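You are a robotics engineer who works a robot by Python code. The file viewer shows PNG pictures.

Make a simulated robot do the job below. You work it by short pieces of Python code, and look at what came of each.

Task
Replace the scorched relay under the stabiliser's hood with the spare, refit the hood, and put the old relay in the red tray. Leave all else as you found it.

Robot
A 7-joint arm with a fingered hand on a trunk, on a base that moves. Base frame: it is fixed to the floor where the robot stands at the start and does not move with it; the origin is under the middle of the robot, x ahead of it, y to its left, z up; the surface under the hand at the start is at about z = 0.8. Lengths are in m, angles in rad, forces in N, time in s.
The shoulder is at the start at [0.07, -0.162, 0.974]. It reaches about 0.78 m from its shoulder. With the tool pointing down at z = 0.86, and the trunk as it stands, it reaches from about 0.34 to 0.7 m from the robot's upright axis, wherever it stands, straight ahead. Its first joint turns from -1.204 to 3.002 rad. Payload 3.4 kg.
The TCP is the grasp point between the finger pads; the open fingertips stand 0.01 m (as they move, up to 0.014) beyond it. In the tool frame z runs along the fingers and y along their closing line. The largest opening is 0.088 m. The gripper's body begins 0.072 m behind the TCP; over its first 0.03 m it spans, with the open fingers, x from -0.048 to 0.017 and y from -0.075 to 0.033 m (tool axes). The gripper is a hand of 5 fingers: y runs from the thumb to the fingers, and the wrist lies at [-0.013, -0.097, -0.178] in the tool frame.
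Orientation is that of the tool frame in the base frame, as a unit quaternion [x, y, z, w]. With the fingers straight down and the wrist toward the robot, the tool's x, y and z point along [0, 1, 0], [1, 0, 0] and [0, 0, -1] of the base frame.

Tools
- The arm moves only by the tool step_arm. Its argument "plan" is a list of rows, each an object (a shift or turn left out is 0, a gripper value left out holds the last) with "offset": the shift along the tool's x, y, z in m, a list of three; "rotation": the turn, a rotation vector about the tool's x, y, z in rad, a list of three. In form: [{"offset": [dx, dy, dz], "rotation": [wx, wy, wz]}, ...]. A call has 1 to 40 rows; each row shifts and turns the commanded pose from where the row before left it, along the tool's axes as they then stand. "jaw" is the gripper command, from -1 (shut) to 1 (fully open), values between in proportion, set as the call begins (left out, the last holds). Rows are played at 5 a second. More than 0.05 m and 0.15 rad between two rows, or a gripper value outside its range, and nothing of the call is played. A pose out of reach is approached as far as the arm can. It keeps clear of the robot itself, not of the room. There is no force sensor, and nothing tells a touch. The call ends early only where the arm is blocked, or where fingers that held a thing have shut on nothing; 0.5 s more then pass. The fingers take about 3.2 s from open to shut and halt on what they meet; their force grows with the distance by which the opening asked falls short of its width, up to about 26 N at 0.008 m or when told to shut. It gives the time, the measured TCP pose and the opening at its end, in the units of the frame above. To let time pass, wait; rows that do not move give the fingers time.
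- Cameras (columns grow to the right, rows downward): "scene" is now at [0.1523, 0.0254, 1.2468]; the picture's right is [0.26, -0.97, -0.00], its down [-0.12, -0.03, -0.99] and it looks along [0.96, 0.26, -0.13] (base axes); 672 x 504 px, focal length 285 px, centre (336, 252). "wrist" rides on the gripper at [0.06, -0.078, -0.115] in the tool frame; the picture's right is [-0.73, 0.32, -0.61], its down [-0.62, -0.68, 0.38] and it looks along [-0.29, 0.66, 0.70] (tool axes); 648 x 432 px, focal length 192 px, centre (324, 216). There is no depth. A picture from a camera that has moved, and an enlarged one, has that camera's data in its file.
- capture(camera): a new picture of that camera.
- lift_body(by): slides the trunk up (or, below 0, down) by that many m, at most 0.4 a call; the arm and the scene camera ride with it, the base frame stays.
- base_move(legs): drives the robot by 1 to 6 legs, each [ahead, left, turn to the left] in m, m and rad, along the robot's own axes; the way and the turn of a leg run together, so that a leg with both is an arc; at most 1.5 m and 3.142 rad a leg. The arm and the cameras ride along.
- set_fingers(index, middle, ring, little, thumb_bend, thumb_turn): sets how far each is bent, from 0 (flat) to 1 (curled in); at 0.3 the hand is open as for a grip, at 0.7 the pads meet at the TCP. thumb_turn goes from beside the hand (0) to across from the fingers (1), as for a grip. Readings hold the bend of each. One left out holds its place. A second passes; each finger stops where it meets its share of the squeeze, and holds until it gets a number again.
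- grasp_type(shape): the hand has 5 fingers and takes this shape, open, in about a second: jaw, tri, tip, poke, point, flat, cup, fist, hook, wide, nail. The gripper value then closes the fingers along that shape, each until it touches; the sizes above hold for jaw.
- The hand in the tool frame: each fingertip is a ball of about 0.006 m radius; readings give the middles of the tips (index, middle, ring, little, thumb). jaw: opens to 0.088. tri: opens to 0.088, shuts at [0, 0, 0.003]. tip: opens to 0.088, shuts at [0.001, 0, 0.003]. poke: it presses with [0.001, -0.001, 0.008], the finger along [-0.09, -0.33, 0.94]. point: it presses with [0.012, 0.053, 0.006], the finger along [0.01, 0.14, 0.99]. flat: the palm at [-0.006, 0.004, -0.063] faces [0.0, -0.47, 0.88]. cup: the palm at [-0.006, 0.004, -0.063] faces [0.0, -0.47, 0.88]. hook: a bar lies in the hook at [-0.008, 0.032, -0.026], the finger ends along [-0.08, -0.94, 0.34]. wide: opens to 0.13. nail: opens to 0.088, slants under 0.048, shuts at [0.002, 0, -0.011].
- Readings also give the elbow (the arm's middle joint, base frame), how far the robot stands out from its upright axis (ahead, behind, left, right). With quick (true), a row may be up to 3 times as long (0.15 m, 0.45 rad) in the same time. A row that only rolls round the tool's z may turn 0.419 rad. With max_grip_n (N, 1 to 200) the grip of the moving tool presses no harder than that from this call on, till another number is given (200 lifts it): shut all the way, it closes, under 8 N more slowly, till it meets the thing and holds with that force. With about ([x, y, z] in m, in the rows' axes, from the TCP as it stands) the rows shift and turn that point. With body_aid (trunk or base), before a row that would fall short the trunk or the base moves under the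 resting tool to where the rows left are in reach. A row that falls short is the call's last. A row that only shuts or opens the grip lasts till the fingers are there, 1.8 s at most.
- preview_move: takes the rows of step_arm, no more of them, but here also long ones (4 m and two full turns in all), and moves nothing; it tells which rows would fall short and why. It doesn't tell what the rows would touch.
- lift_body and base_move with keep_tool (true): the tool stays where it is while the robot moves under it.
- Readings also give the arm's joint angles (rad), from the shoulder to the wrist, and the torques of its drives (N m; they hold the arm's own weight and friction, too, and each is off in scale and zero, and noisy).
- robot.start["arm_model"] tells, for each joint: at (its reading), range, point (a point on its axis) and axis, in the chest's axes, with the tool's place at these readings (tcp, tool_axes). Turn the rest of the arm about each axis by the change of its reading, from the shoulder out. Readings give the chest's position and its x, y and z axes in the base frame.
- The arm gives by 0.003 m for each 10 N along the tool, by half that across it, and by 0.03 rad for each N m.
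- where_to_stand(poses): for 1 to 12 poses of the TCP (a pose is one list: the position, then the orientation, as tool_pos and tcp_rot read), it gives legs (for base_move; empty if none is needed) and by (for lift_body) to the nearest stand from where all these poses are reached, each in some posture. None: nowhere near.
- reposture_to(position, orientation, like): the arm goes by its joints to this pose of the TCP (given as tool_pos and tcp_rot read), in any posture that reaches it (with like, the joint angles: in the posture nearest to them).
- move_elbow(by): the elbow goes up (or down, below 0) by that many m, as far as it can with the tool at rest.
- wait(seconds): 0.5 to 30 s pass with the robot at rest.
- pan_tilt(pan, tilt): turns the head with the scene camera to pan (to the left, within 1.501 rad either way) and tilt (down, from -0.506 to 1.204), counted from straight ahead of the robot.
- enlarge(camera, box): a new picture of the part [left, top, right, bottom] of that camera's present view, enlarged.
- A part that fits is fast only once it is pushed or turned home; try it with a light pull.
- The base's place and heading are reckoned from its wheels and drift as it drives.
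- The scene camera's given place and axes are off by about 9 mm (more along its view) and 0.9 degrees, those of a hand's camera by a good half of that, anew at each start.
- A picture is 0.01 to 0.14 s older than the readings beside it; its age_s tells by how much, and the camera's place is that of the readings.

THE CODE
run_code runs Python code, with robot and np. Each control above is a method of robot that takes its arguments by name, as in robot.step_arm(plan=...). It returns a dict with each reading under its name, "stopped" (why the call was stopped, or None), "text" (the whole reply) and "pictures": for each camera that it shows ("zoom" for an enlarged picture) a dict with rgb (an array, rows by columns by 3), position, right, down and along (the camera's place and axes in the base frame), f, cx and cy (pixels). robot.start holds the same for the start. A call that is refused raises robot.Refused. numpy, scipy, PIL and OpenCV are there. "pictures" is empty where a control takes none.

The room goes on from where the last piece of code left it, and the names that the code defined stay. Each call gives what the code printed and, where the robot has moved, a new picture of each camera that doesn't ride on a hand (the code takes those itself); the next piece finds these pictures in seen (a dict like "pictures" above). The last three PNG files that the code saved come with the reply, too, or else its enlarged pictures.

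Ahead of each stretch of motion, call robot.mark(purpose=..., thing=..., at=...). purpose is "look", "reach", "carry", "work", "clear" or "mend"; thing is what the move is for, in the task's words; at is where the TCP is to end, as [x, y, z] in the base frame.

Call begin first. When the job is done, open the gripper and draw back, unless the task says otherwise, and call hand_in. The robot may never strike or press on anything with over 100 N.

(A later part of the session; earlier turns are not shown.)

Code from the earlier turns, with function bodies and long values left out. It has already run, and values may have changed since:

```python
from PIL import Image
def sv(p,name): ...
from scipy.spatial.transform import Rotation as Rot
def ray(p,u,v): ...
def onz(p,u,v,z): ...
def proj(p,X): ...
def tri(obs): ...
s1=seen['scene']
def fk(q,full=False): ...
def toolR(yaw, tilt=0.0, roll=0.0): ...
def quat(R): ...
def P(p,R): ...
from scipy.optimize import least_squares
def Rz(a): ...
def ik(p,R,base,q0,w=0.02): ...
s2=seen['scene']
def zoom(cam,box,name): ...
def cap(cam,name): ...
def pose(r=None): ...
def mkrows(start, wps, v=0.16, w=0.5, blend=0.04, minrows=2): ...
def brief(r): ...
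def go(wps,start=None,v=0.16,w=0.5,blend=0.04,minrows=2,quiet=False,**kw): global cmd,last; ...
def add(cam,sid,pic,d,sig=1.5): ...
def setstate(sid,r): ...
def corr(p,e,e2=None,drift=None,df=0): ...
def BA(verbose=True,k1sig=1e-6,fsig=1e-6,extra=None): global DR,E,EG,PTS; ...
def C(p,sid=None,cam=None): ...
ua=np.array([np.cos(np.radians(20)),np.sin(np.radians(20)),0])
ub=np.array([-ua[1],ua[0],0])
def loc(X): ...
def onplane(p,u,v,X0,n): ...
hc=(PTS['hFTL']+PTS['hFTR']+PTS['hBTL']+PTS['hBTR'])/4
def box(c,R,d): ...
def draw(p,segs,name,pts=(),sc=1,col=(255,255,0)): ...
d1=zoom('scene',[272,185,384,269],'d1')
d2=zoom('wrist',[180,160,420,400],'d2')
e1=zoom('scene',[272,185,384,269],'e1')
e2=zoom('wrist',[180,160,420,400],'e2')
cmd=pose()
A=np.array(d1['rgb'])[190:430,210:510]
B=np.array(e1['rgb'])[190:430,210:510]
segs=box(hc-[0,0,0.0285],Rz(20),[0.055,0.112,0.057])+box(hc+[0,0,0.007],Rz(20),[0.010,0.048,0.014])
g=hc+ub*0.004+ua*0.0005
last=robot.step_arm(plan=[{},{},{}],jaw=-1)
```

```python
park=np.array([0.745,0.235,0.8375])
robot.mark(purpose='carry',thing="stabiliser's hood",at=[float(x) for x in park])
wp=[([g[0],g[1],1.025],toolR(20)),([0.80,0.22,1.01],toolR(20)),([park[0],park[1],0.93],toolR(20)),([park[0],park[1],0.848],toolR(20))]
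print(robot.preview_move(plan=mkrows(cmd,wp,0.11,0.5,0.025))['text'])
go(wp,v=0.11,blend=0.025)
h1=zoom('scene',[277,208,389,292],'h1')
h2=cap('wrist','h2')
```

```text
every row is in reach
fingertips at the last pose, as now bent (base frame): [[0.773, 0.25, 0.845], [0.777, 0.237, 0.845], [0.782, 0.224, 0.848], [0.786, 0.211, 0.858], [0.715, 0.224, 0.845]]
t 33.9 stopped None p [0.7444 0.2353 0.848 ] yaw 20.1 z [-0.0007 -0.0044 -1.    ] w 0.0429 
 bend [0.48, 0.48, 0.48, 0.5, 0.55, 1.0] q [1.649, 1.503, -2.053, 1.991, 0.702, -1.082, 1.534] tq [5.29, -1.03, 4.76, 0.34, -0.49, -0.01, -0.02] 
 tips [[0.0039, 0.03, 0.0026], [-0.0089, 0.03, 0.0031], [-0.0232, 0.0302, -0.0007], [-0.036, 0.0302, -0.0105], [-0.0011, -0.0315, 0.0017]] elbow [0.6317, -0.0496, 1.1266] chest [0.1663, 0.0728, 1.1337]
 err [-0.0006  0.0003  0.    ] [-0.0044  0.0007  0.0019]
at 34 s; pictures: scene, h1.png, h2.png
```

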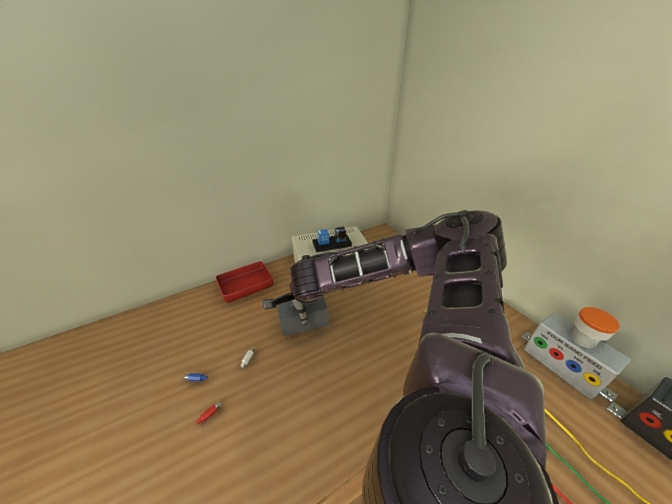

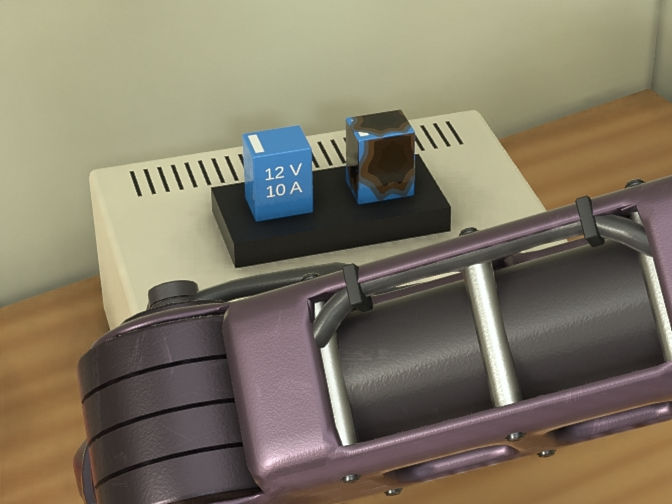

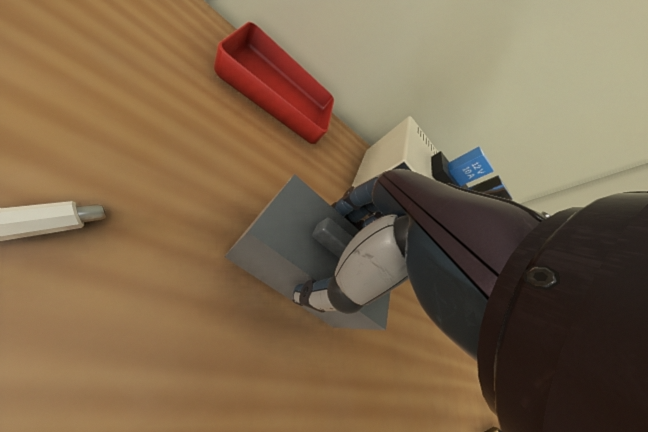

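```python
h3=zoom('wrist',[180,160,420,400],'h3')
h4=zoom('wrist',[410,125,518,197],'h4')
setstate('h',last)
go([([park[0],park[1],0.837],toolR(20))],v=0.02)
i1=zoom('scene',[250,270,362,354],'i1')
```

```text
t 35.2 stopped None p [0.7449 0.2351 0.8394] yaw 20.1 z [-0.0011 -0.0016 -1.    ] w 0.0426 
 bend [0.48, 0.48, 0.48, 0.5, 0.55, 1.0] q [1.625, 1.491, -2.061, 1.976, 0.681, -1.056, 1.56] tq [4.37, -0.49, 3.61, 0.37, 0.02, 0.04, -0.14] 
 tips [[0.0039, 0.03, 0.0026], [-0.0089, 0.03, 0.0031], [-0.0232, 0.0302, -0.0007], [-0.036, 0.0302, -0.0105], [-0.0011, -0.0315, 0.0017]] elbow [0.6353, -0.0495, 1.1243] chest [0.1656, 0.0714, 1.1347]
 err [-0.0001  0.0001  0.0024] [-0.0016  0.0011  0.0019]
at 35 s; pictures: scene, h3.png, h4.png, i1.png
```

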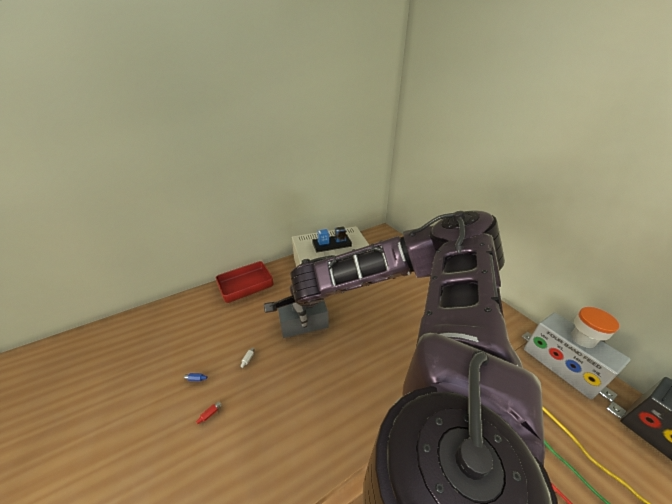

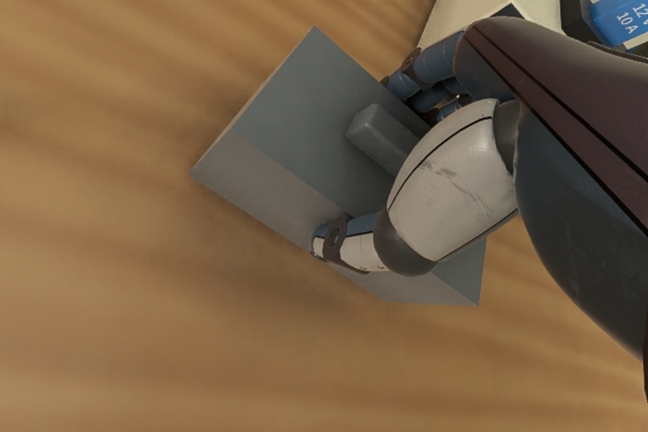

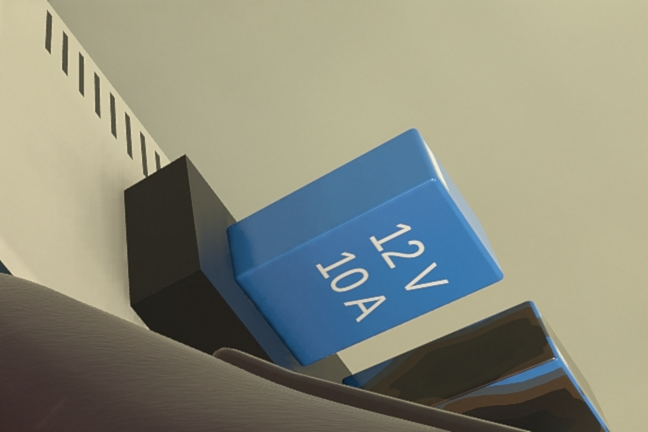

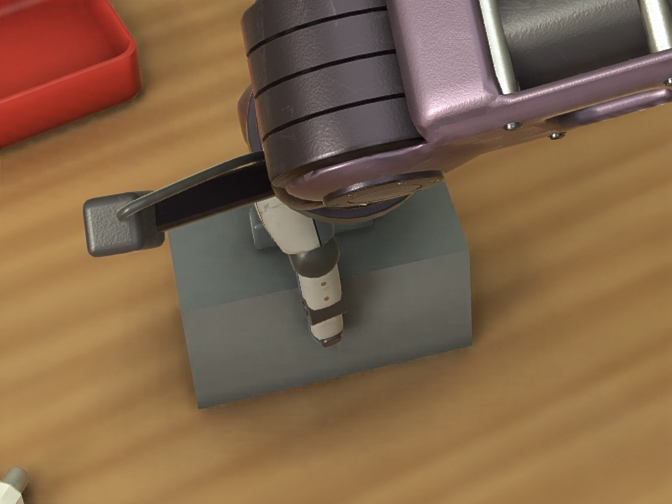

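```python
add('scene','h',h1,dict(gBTL=(244,132),gBTR=(299,125),gFTR=(312,148),gFTL=(253,156),gFBL=(255,221),gFBR=(313,212),oBTL=(346,117),oBTR=(402,110),oFTR=(415,132),oFTL=(358,139),oFBL=(358,204),oFBR=(414,195),kBTL=(211,187),kFTL=(233,237),kFTR=(451,205),kFBL=(235,267),kFBR=(450,230)))
add('wrist','h',h4,dict(gFTL=(434,179),gBTL=(416,128),gFTR=(504,277),gFBL=(236,279),gBBL=(227,228),gFBR=(304,366),oBTL=(532,301),oFTL=(557,358),kBTL=(186,155),kFTL=(200,270),kFBL=(131,308),kBBL=(124,191)),2.5)
BA()
for k in PTS:
    if k[0] in 'gokh': print(k,loc(PTS[k]))
for k,uv in dict(oBTR=(402,110),oFTR=(415,132)).items(): print(k,loc(onz(C(h1,'h'),*uv,PTS['oFTL'][2])))
print(loc(onz(C(h1,'h'),451,205,PTS['kFTL'][2])))
Image.fromarray(np.array(h1['rgb'])[90:280,200:470].astype(np.uint8)).resize((1080,760),Image.BICUBIC).save('o1.png')
```

```text
cost 36.14504310798066 n 227
{'scene': array([ 0.0048,  0.0021, -0.0101, -0.0019, -0.0027,  0.0046, -0.    ,
        0.    ]), 'wrist': array([ 0.0041,  0.0003,  0.0009, -0.0035, -0.0057, -0.0025, -0.    ,
       -0.    ])} [0.0033 0.0028 0.0039]
[(('wrist', '0b', 'hFTR'), array([-1.8, -2.1]))]
hFTL [-0.0271  0.0559  0.954 ]
hFTR [-0.027  -0.056   0.9533]
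hBTR [ 0.0259 -0.0556  0.9545]
hBTL [0.0285 0.0556 0.9536]
hFBL [-0.0267  0.0559  0.8968]
hFBR [-0.027  -0.0561  0.8968]
hBBL [0.0287 0.0559 0.8977]
gBTL [0.0104 0.0382 0.9476]
gFTR [-0.0114  0.0118  0.9475]
gFTL [-0.0109  0.0388  0.9471]
gFBL [-0.0122  0.0396  0.9125]
gFBR [-0.0118  0.012   0.9123]
oBTL [ 0.0091 -0.0109  0.9478]
oFTL [-0.0113 -0.011   0.9474]
kBTL [0.0234 0.053  0.9118]
kFTL [-0.0209  0.0512  0.9107]
kFBL [-0.0251  0.0527  0.8975]
oBTR [ 0.0081 -0.0383  0.9474]
oFTR [-0.0127 -0.038   0.9474]
[-0.0234 -0.053   0.9107]
at 35 s; pictures: o1.png
```

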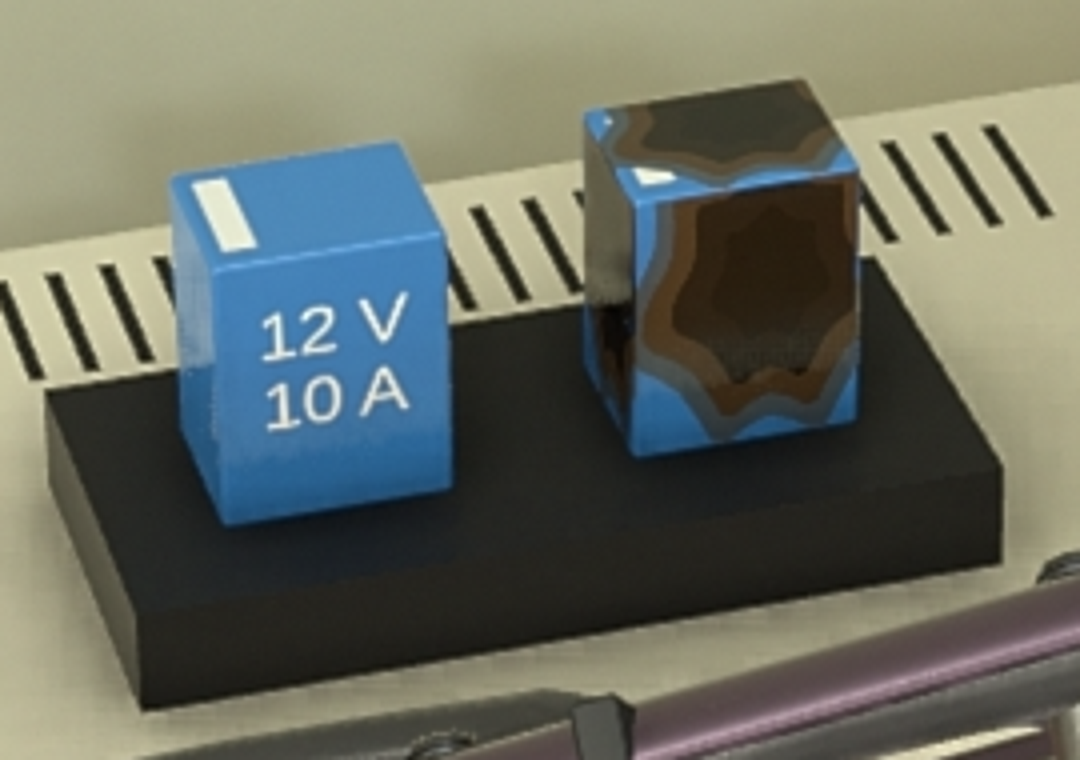

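```python
hood_park=(cmd,pose())
sock=hc-ub*0.025-ua*0.0005
robot.mark(purpose='clear',thing="stabiliser's hood",at=[float(park[0]),float(park[1]),0.9])
last=robot.step_arm(plan=[{}],jaw=0.8); brief(last)
robot.mark(purpose='reach',thing='scorched relay',at=[float(sock[0]),float(sock[1]),0.929])
wp=[([park[0],park[1],0.92],toolR(20)),([0.84,0.19,0.995],toolR(20)),([sock[0],sock[1],0.985],toolR(20))]
go(wp,v=0.16,blend=0.04)
last=robot.grasp_type(shape='tri'); brief(last)
j1=zoom('scene',[277,185,389,269],'j1')
j2=zoom('wrist',[210,200,360,330],'j2')
j3=zoom('scene',[250,270,362,354],'j3')
```

```text
t 36.8 stopped None p [0.7454 0.2345 0.8373] yaw 20.1 z [-0.0007 -0.0044 -1.    ] w 0.0777 
 bend [0.34, 0.34, 0.34, 0.34, 0.35, 0.98] q [1.623, 1.491, -2.063, 1.976, 0.677, -1.056, 1.564] tq [5.64, -1.04, 4.58, 0.31, -0.38, 0.07, -0.04] 
 tips [[0.0051, 0.0445, 0.0028], [-0.0094, 0.0458, 0.0034], [-0.0236, 0.0456, 0.0001], [-0.0367, 0.0461, -0.0151], [-0.0003, -0.0451, 0.0027]] elbow [0.6353, -0.0495, 1.1243] chest [0.1658, 0.0715, 1.1346]
t 39.8 stopped None p [0.9683 0.1519 0.9866] yaw 20.1 z [-0.0028 -0.0005 -1.    ] w 0.0776 
 bend [0.34, 0.34, 0.34, 0.34, 0.35, 0.98] q [1.894, 1.351, -1.902, 0.853, 1.482, -0.974, 0.251] tq [6.55, -5.15, 4.07, 0.2, -0.1, 0.64, -0.01] 
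 tips [[0.0051, 0.0445, 0.0028], [-0.0094, 0.0458, 0.0034], [-0.0236, 0.0456, 0.0001], [-0.0367, 0.0461, -0.0151], [-0.0002, -0.0468, 0.0022]] elbow [0.6429, -0.007, 1.1539] chest [0.1667, 0.0719, 1.134]
 err [0.0001 0.0003 0.0016] [-0.0005  0.0028  0.0019]
t 40.7 stopped None p [0.9681 0.1523 0.9864] yaw 19.8 z [ 0.0016 -0.0012 -1.    ] w 0.0807 
 bend [0.3, 0.3, 0.92, 0.92, 0.35, 0.98] q [1.894, 1.353, -1.902, 0.857, 1.477, -0.974, 0.255] tq [6.83, -4.78, 3.72, -0.33, 0.02, 0.5, -0.08] 
 tips [[0.0071, 0.05, 0.0026], [-0.0062, 0.0505, 0.0029], [-0.0204, -0.0062, -0.0422], [-0.0312, -0.0071, -0.0455], [0.0001, -0.0497, 0.0002]] elbow [0.6429, -0.007, 1.1539] chest [0.1667, 0.0719, 1.134]
at 41 s; pictures: scene, j1.png, j2.png, j3.png
```

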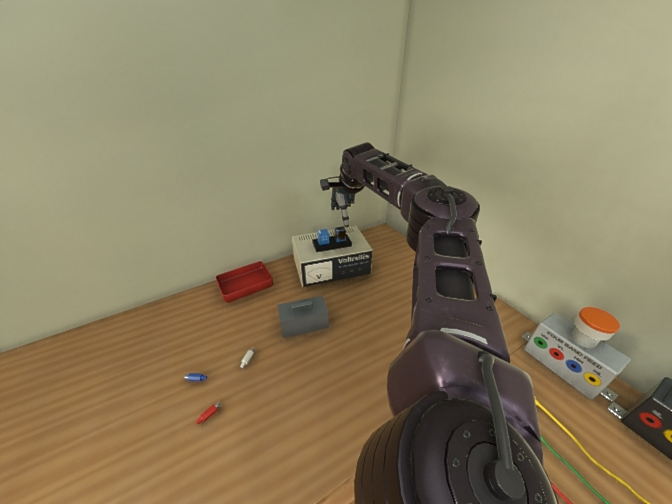

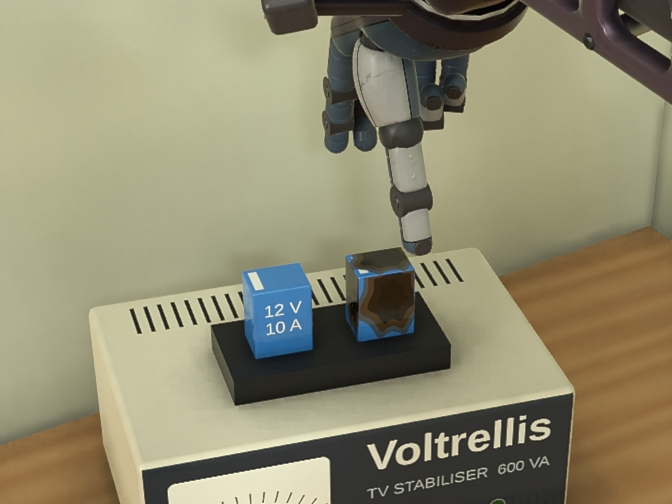

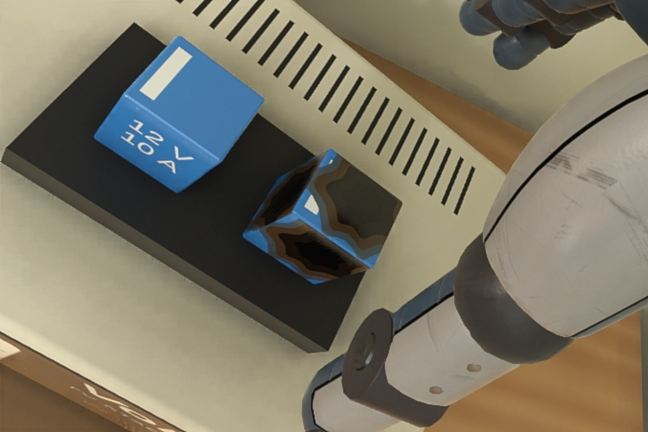

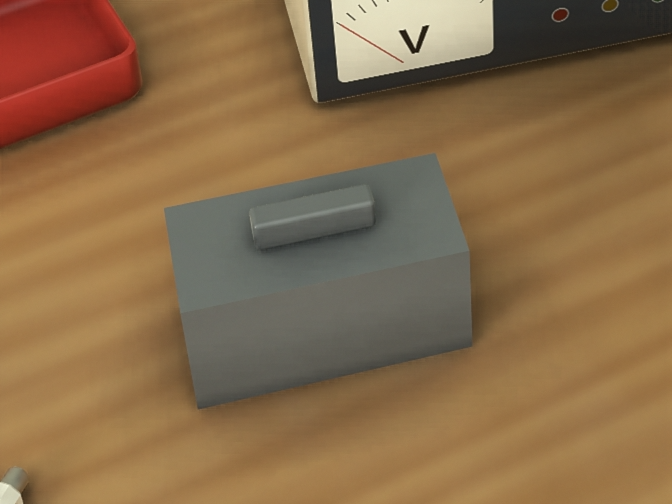

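```python
setstate('j',last)
add('wrist','j',j2,dict(gBTL=(178,36),gBTR=(264,99),gFTR=(221,161),gFTL=(125,95),gFBL=(94,137),gFBR=(177,193),oBTL=(330,149),oBTR=(403,203),oFTR=(372,268),oFTL=(293,213),oFBL=(243,235),oFBR=(314,284),kBTL=(134,22),kFTL=(6,148),kFBL=(0,161),kFTR=(328,350.5),kFBR=(307,353),f0=(478,17,3),f1=(511,52,3)))
add('scene','j',j1,dict(gBTL=(244,270),gBTR=(299,263),gFTR=(312,286),gFTL=(253,294),gFBL=(255,359),gFBR=(313,350),oBTL=(346,255),oBTR=(402,248),oFTR=(415,270),oFTL=(358,277),oFBL=(358,342),oFBR=(414,333),kBTL=(211,325),kFTL=(233,375),kFTR=(451,343),kFBL=(235,405),kFBR=(450,368),f0=(336,141,2),f1=(365,140,2)))
BA()
for k in PTS:
    if k[0] in 'gok': print(k,loc(PTS[k]))
sock=np.mean([PTS[k] for k in ('oBTL','oBTR','oFTR','oFTL')],0);print(sock,loc(sock),EG[('wrist','j')])
```

```text
cost 49.281312890950545 n 296
{'scene': array([ 0.0048,  0.002 , -0.0101, -0.0027, -0.0034,  0.0043, -0.    ,
        0.    ]), 'wrist': array([ 0.0042,  0.0001,  0.001 , -0.0042, -0.0079, -0.0033, -0.    ,
       -0.    ])} [0.0039 0.0028 0.0038]
[(('wrist', '0b', 'hFTR'), array([-1.8, -2.2])), (('scene', 'h', 'kFTL'), array([0.5, 2.9])), (('scene', 'j', 'kFTL'), array([0.4, 2.9]))]
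gBTL [0.01   0.0395 0.9465]
gBTR [0.0109 0.0125 0.9453]
gFTR [-0.0104  0.0122  0.946 ]
gFTL [-0.0104  0.0395  0.9459]
gFBL [-0.0104  0.0398  0.9107]
gFBR [-0.0107  0.0125  0.9108]
oBTL [ 0.0101 -0.0102  0.9464]
oBTR [ 0.0114 -0.0383  0.9444]
oFTR [-0.0102 -0.0378  0.9449]
oFTL [-0.0107 -0.0103  0.9462]
oFBL [-0.0098 -0.0103  0.9097]
oFBR [-0.0103 -0.0378  0.9099]
kBTL [0.0248 0.0535 0.9102]
kFTL [-0.0244  0.0536  0.9108]
kFTR [-0.0245 -0.0514  0.9105]
kFBL [-0.0245  0.0537  0.8963]
kFBR [-0.0246 -0.0514  0.8963]
[0.9685 0.1526 0.9455] [ 0.0001 -0.0241  0.9455] [ 0.0003  0.0001 -0.0002 -0.0002  0.0001 -0.0001]
at 41 s; pictures: none, as the robot has not moved
```

```python
sock=np.array([0.9685,0.1523,0.910])
robot.mark(purpose='reach',thing='scorched relay',at=[0.9685,0.1523,0.927])
go([([sock[0],sock[1],0.927],toolR(20))],v=0.05,jaw=0.05)
k0=zoom('wrist',[240,170,420,290],'k0')
last=robot.step_arm(plan=[{},{},{}],jaw=-1); brief(last)
k1=zoom('scene',[277,185,389,269],'k1')
k2=zoom('wrist',[240,190,420,310],'k2')
```

```text
t 42.9 stopped None p [0.968  0.1543 0.9261] yaw 20.0 z [-0.0011 -0.0016 -1.    ] w 0.0453 
 bend [0.49, 0.49, 0.95, 0.96, 0.5, 1.0] q [1.707, 1.347, -1.913, 0.848, 1.562, -0.803, 0.281] tq [7.51, -1.96, 3.74, -0.76, -0.06, 0.57, -0.06] 
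 tips [[0.0073, 0.0285, 0.0036], [-0.0071, 0.0288, 0.0034], [-0.0208, -0.0059, -0.0466], [-0.0309, -0.0069, -0.0515], [-0.0001, -0.0296, 0.0021]] elbow [0.6426, -0.0029, 1.1364] chest [0.1666, 0.072, 1.134]
 err [-0.0005  0.002  -0.0009] [-0.0016  0.0011  0.0008]
t 46.1 stopped None p [0.9704 0.1523 0.9264] yaw 20.0 z [ 0.0011  0.0016 -1.    ] w 0.012 
 bend [0.63, 0.64, 1.0, 1.0, 0.61, 1.0] q [1.709, 1.353, -1.913, 0.857, 1.553, -0.803, 0.288] tq [6.69, -1.21, 3.04, -0.36, 0.1, -0.22, -0.17] 
 tips [[0.0093, 0.0132, 0.0037], [-0.0074, 0.0129, 0.0033], [-0.021, -0.0042, -0.0549], [-0.0306, -0.0047, -0.0583], [0.0011, -0.015, 0.0012]] elbow [0.642, -0.0058, 1.14] chest [0.1679, 0.0733, 1.1344]
at 46 s; pictures: scene, k0.png, k1.png, k2.png
```

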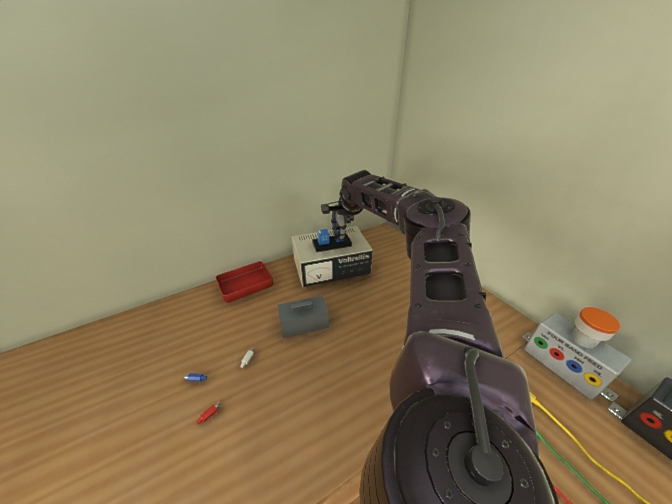

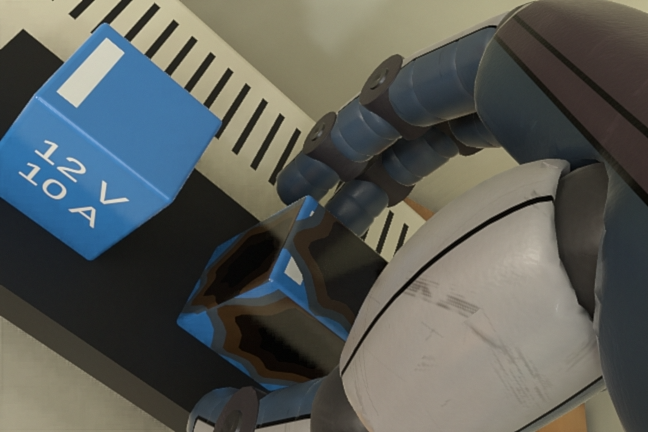

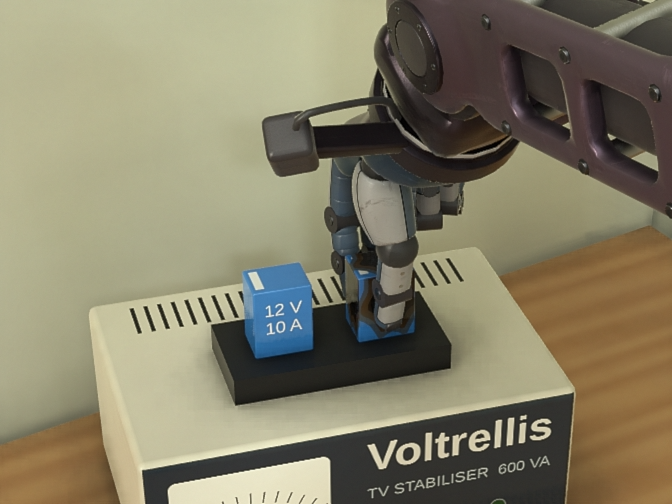

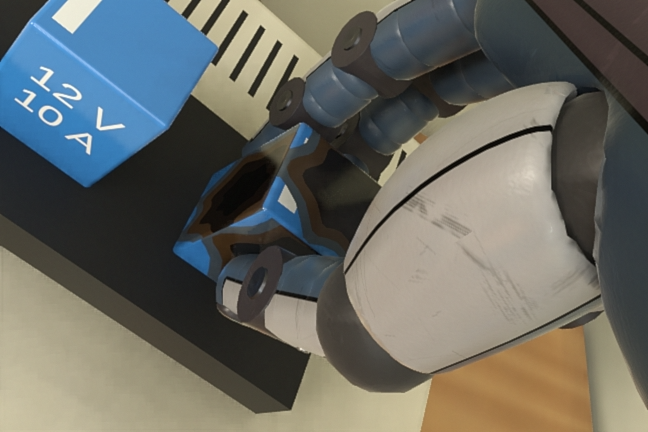

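```python
old_grasp=(cmd,pose())
robot.mark(purpose='work',thing='scorched relay',at=[0.9685,0.1523,0.949])
go([([sock[0]+0.0005,sock[1],0.949],toolR(20))],v=0.012)
l1=zoom('scene',[277,185,389,269],'l1')
l2=zoom('wrist',[240,190,420,310],'l2')
```

```text
t 48.6 stopped None p [0.9687 0.1507 0.9475] yaw 20.1 z [ 0.0016 -0.0011 -1.    ] w 0.0109 
 bend [0.62, 0.64, 1.0, 1.0, 0.61, 1.0] q [1.765, 1.363, -1.885, 0.869, 1.511, -0.871, 0.279] tq [7.43, -3.35, 4.04, -0.6, -0.04, 0.47, -0.06] 
 tips [[0.0084, 0.0128, 0.004], [-0.0074, 0.0129, 0.0033], [-0.021, -0.0042, -0.0549], [-0.0306, -0.0047, -0.0583], [0.0018, -0.0158, 0.0022]] elbow [0.642, -0.0072, 1.1428] chest [0.1682, 0.0721, 1.1334]
 err [-0.0003 -0.0016 -0.0015] [-0.0011 -0.0016  0.0019]
at 49 s; pictures: scene, l1.png, l2.png
```

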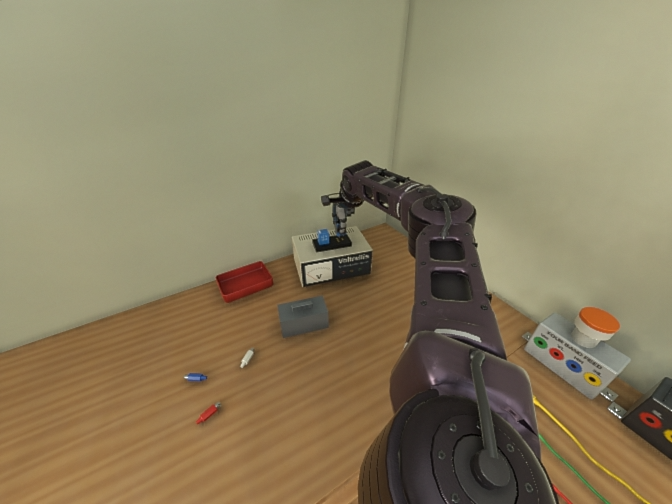

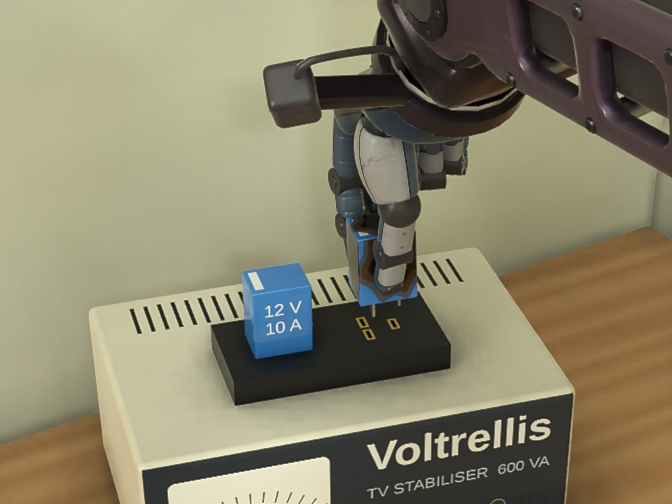

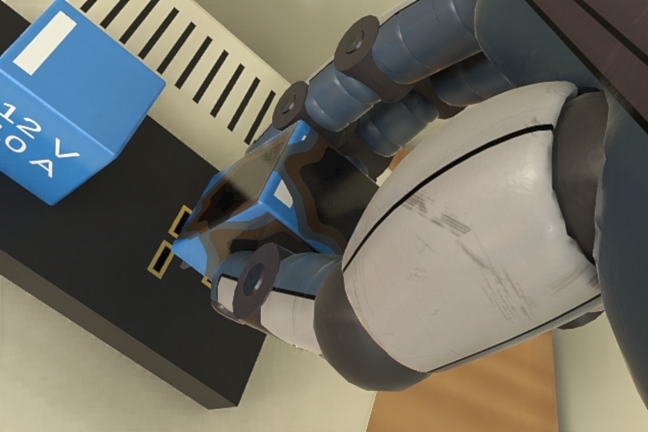

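```python
setstate('l',last)
l3=zoom('wrist',[255,215,363,287],'l3')
def crop(p,x0,y0,x1,y1,sc,name=None):
    im=Image.fromarray(np.array(p['rgb'])[y0:y1,x0:x1].astype(np.uint8)).resize(((x1-x0)*sc,(y1-y0)*sc),Image.BICUBIC)
    q=dict(p);q.update(rgb=np.array(im),f=p['f']*sc,cx=(p['cx']-x0)*sc,cy=(p['cy']-y0)*sc)
    if name: im.save(name)
    return q
l4=crop(l1,310,200,460,360,6,'o1.png')
l5=crop(l3,60,40,420,360,3,'o2.png')
```

```text
at 49 s; pictures: l3.png, o1.png, o2.png
```

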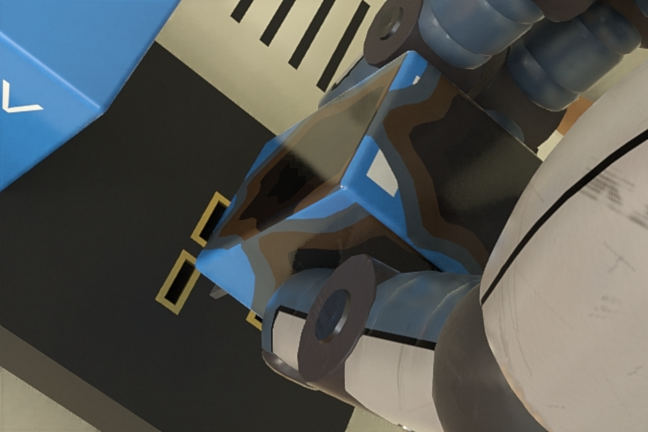

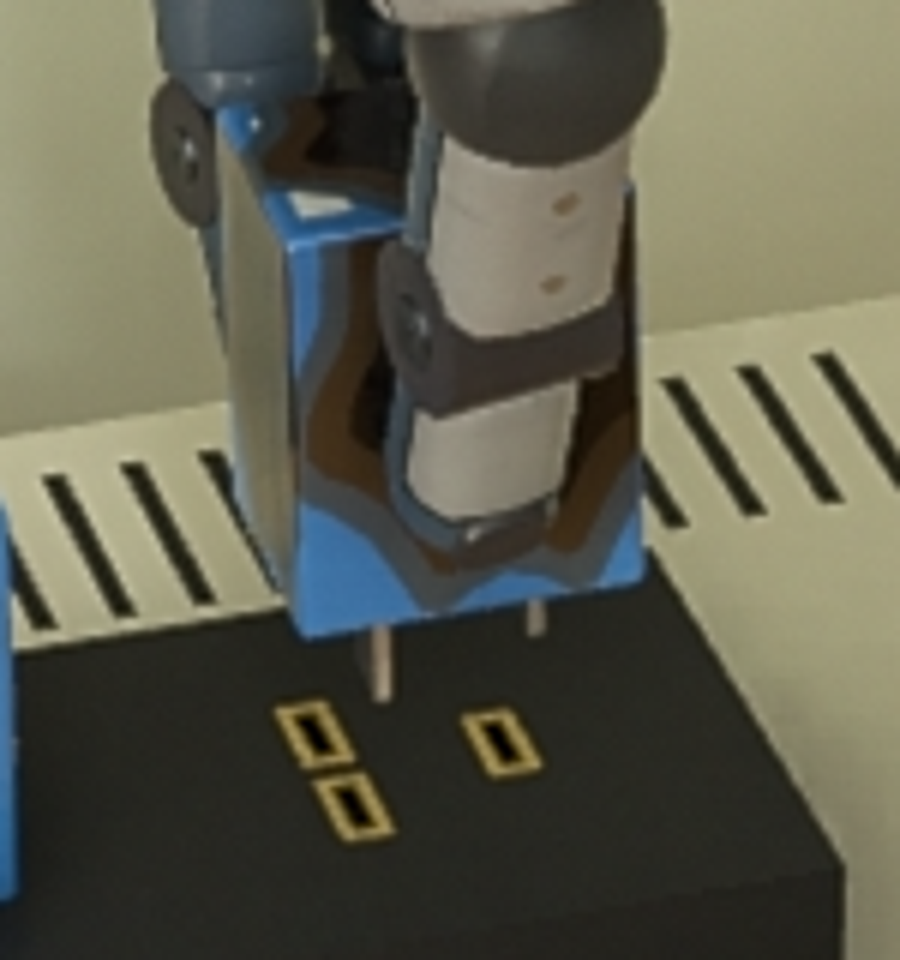

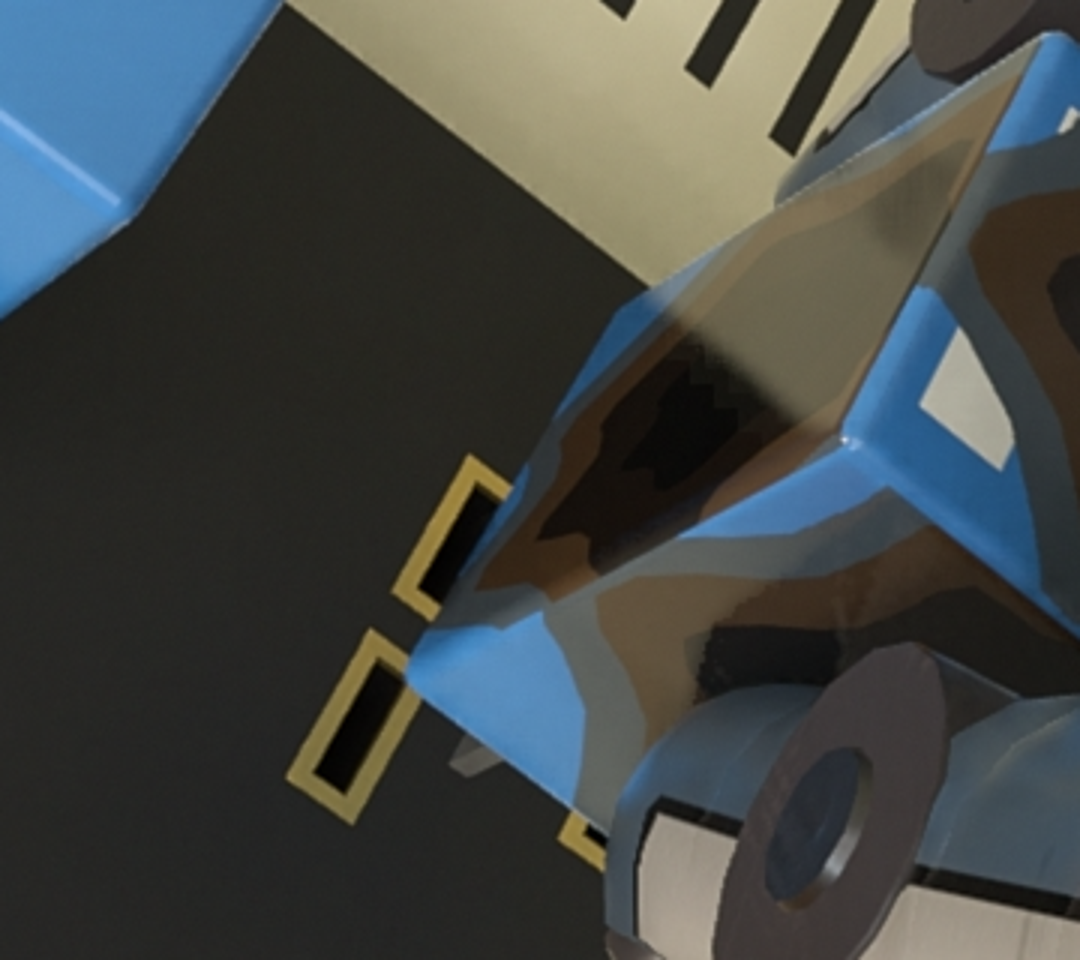

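```python
RM={}
for n1,a_ in (('F',-0.0106),('B',0.0106)):
    for n2,z_ in (('T',0.0356),('B',0.0004)):
        for n3,b_ in (('L',0.0136),('R',-0.0136)): RM[n1+n2+n3]=np.array([a_,b_,z_])
def fitpose(obs,M,p0,R0_,prior=0.2):
    # obs: list of (corrected picture, {name:(u,v)}, sigma)
    def f(x):
        R=Rot.from_rotvec(x[3:6]).as_matrix()@R0_;res=[]
        for i,(p,d,sg) in enumerate(obs):
            sh=x[6+2*(i-1):8+2*(i-1)] if i else np.zeros(2)
            for k,uv in d.items(): res.append((proj(p,p0+x[:3]+R@M[k]+sh[0]*p['right']+sh[1]*p['down'])-np.array(uv))/sg)
        return np.concatenate(res+[x[3:6]/prior,x[6:]/0.001])
    s=least_squares(f,np.zeros(6+2*(len(obs)-1)),x_scale='jac')
    cov=np.linalg.inv(s.jac.T@s.jac)
    print('  fit rms %.2f'%np.sqrt(np.mean(s.fun**2)),'sd',np.sqrt(np.diag(cov))[:6],'shift',s.x[6:])
    return p0+s.x[:3],Rot.from_rotvec(s.x[3:6]).as_matrix()@R0_
def ang(R,yaw=20): return np.degrees(Rot.from_matrix(Rz(yaw).T@R).as_rotvec())
po,Ro=fitpose([(C(l5),dict(FTL=(848,445),BTL=(1050,33),FBL=(408,680),BBL=(625,305)),4),(C(l4),dict(FTL=(288,243),BTL=(220,108),FBL=(300,638),FBR=(643,581),FTR=(632,183),BBL=(236,500)),5)],RM,sock+[0,0,0.021],Rz(20))
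print(loc(po),ang(Ro))
X,e=tri([(C(l4),382,701),(C(l5),458,771)]);print('pin',Ro.T@(X-po),e)
for uv in [(355,808),(315,737),(501,743)]: print('slot scene',loc(onz(C(l4),*uv,0.9105)))
for uv in [(286,777),(352,825),(371,628),(391,593),(470,454),(558,839)]: print('slot wrist',loc(onz(C(l5),*uv,0.9105)))
tp,tR=pose();old_in=(tR.T@(po-tp),tR.T@Ro);print(old_in)
```

```text
fit rms 0.62 sd [0.0005 0.0001 0.0007 0.004  0.0053 0.0071] shift [-0.0003 -0.001 ]
[-0.0021 -0.0257  0.9303] [-1.941  -0.0894 -1.1928]
pin [-0.0095  0.0076 -0.0064] [7.10801917371911e-05, 7.108019173734827e-05]
slot scene [-0.0063 -0.0174  0.9105]
slot scene [ 0.0046 -0.0172  0.9105]
slot scene [-0.0006 -0.0313  0.9105]
slot wrist [-0.0106 -0.0153  0.9105]
slot wrist [-0.0106 -0.0193  0.9105]
slot wrist [-0.0019 -0.0153  0.9105]
slot wrist [ 0.0002 -0.0154  0.9105]
slot wrist [ 0.009  -0.0154  0.9105]
slot wrist [-0.0051 -0.0292  0.9105]
(array([ 0.0003, -0.0017,  0.0172]), array([[-0.0227,  0.9992,  0.0322],
       [ 0.9997,  0.0227,  0.    ],
       [-0.0007,  0.0322, -0.9995]]))
at 49 s; pictures: none, as the robot has not moved
```

```python
def tool_for(p,R,inh):
    tR=R@inh[1].T; return np.array(p)-tR@inh[0],tR
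wait_p=np.array([0.815,0.02,0.8105])
tp_,tR_=tool_for(wait_p,Rz(22),old_in)
robot.mark(purpose='carry',thing='old relay',at=[float(x) for x in tp_])
wp=[([sock[0],sock[1],0.99],toolR(20)),([0.86,0.05,0.975],tR_),(tp_+[0,0,0.07],tR_),(tp_+[0,0,0.006],tR_)]
print(robot.preview_move(plan=mkrows(cmd,wp,0.12,0.5,0.03))['text'])
go(wp,v=0.12,blend=0.03)
m1=zoom('wrist',[255,215,363,287],'m1')
m2=cap('wrist','m2')
```

```text
every row is in reach
fingertips at the last pose, as now bent (base frame): [[0.825, 0.032, 0.83], [0.831, 0.019, 0.83], [0.822, -0.003, 0.888], [0.825, -0.012, 0.891], [0.801, 0.015, 0.831]]
t 53.0 stopped None p [0.8179 0.0198 0.8329] yaw 23.3 z [-0.0168  0.0254 -0.9995] w 0.0111 
 bend [0.63, 0.63, 1.0, 1.0, 0.61, 1.0] q [2.056, 2.136, -2.154, 1.693, 1.077, -0.833, 0.417] tq [-0.35, -6.62, 5.18, 0.91, 0.06, 0.6, -0.09] 
 tips [[0.0074, 0.0128, 0.0044], [-0.0074, 0.0129, 0.0033], [-0.021, -0.0042, -0.0549], [-0.0306, -0.0047, -0.0583], [-0.0006, -0.0151, 0.0019]] elbow [0.5192, -0.18, 1.0562] chest [0.1671, 0.072, 1.1348]
 err [ 0.001  -0.0001 -0.0008] [-0.0042  0.004  -0.0007]
at 53 s; pictures: scene, m1.png, m2.png
```

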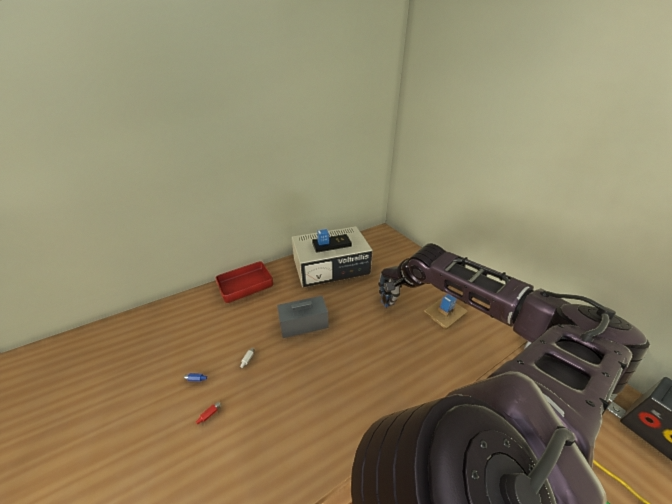

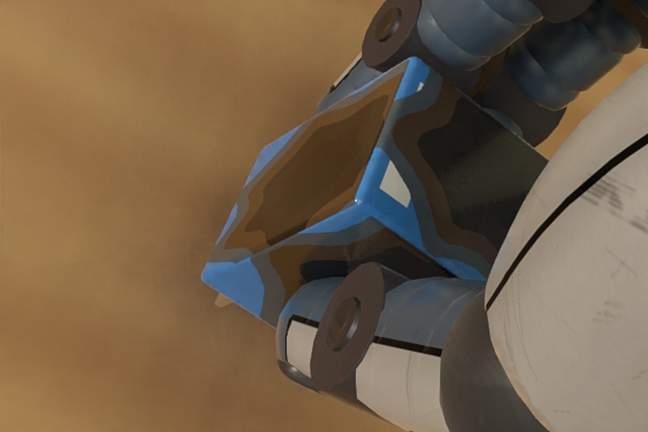

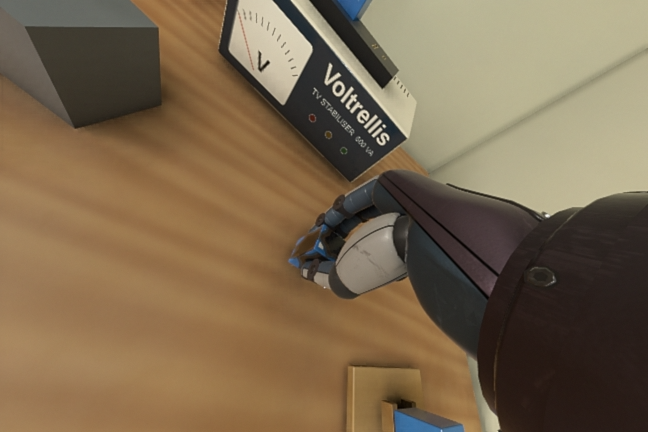

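```python
setstate('m',last)
m3=zoom('scene',[335,250,447,334],'m3')
m4=zoom('scene',[392,265,504,349],'m4')
m5=zoom('scene',[277,208,389,292],'m5')
m6=zoom('wrist',[335,342,470,432],'m6')
m7=zoom('wrist',[200,0,470,180],'m7')
m8=zoom('wrist',[0,0,210,140],'m8')
m3c=crop(m3,250,190,390,350,6,'o1.png')
m4c=crop(m4,180,160,470,400,4,'o2.png')
sv(m6,'o3.png')
print('cap',tri([(C(s1,'0b','scene'),606,155),(C(s2,'a','scene'),598,319)]))
```

```text
cap (array([ 0.6619, -0.3356,  0.9521]), [0.001275575474262289, 0.0012755754742622188])
at 53 s; pictures: o1.png, o2.png, o3.png
```

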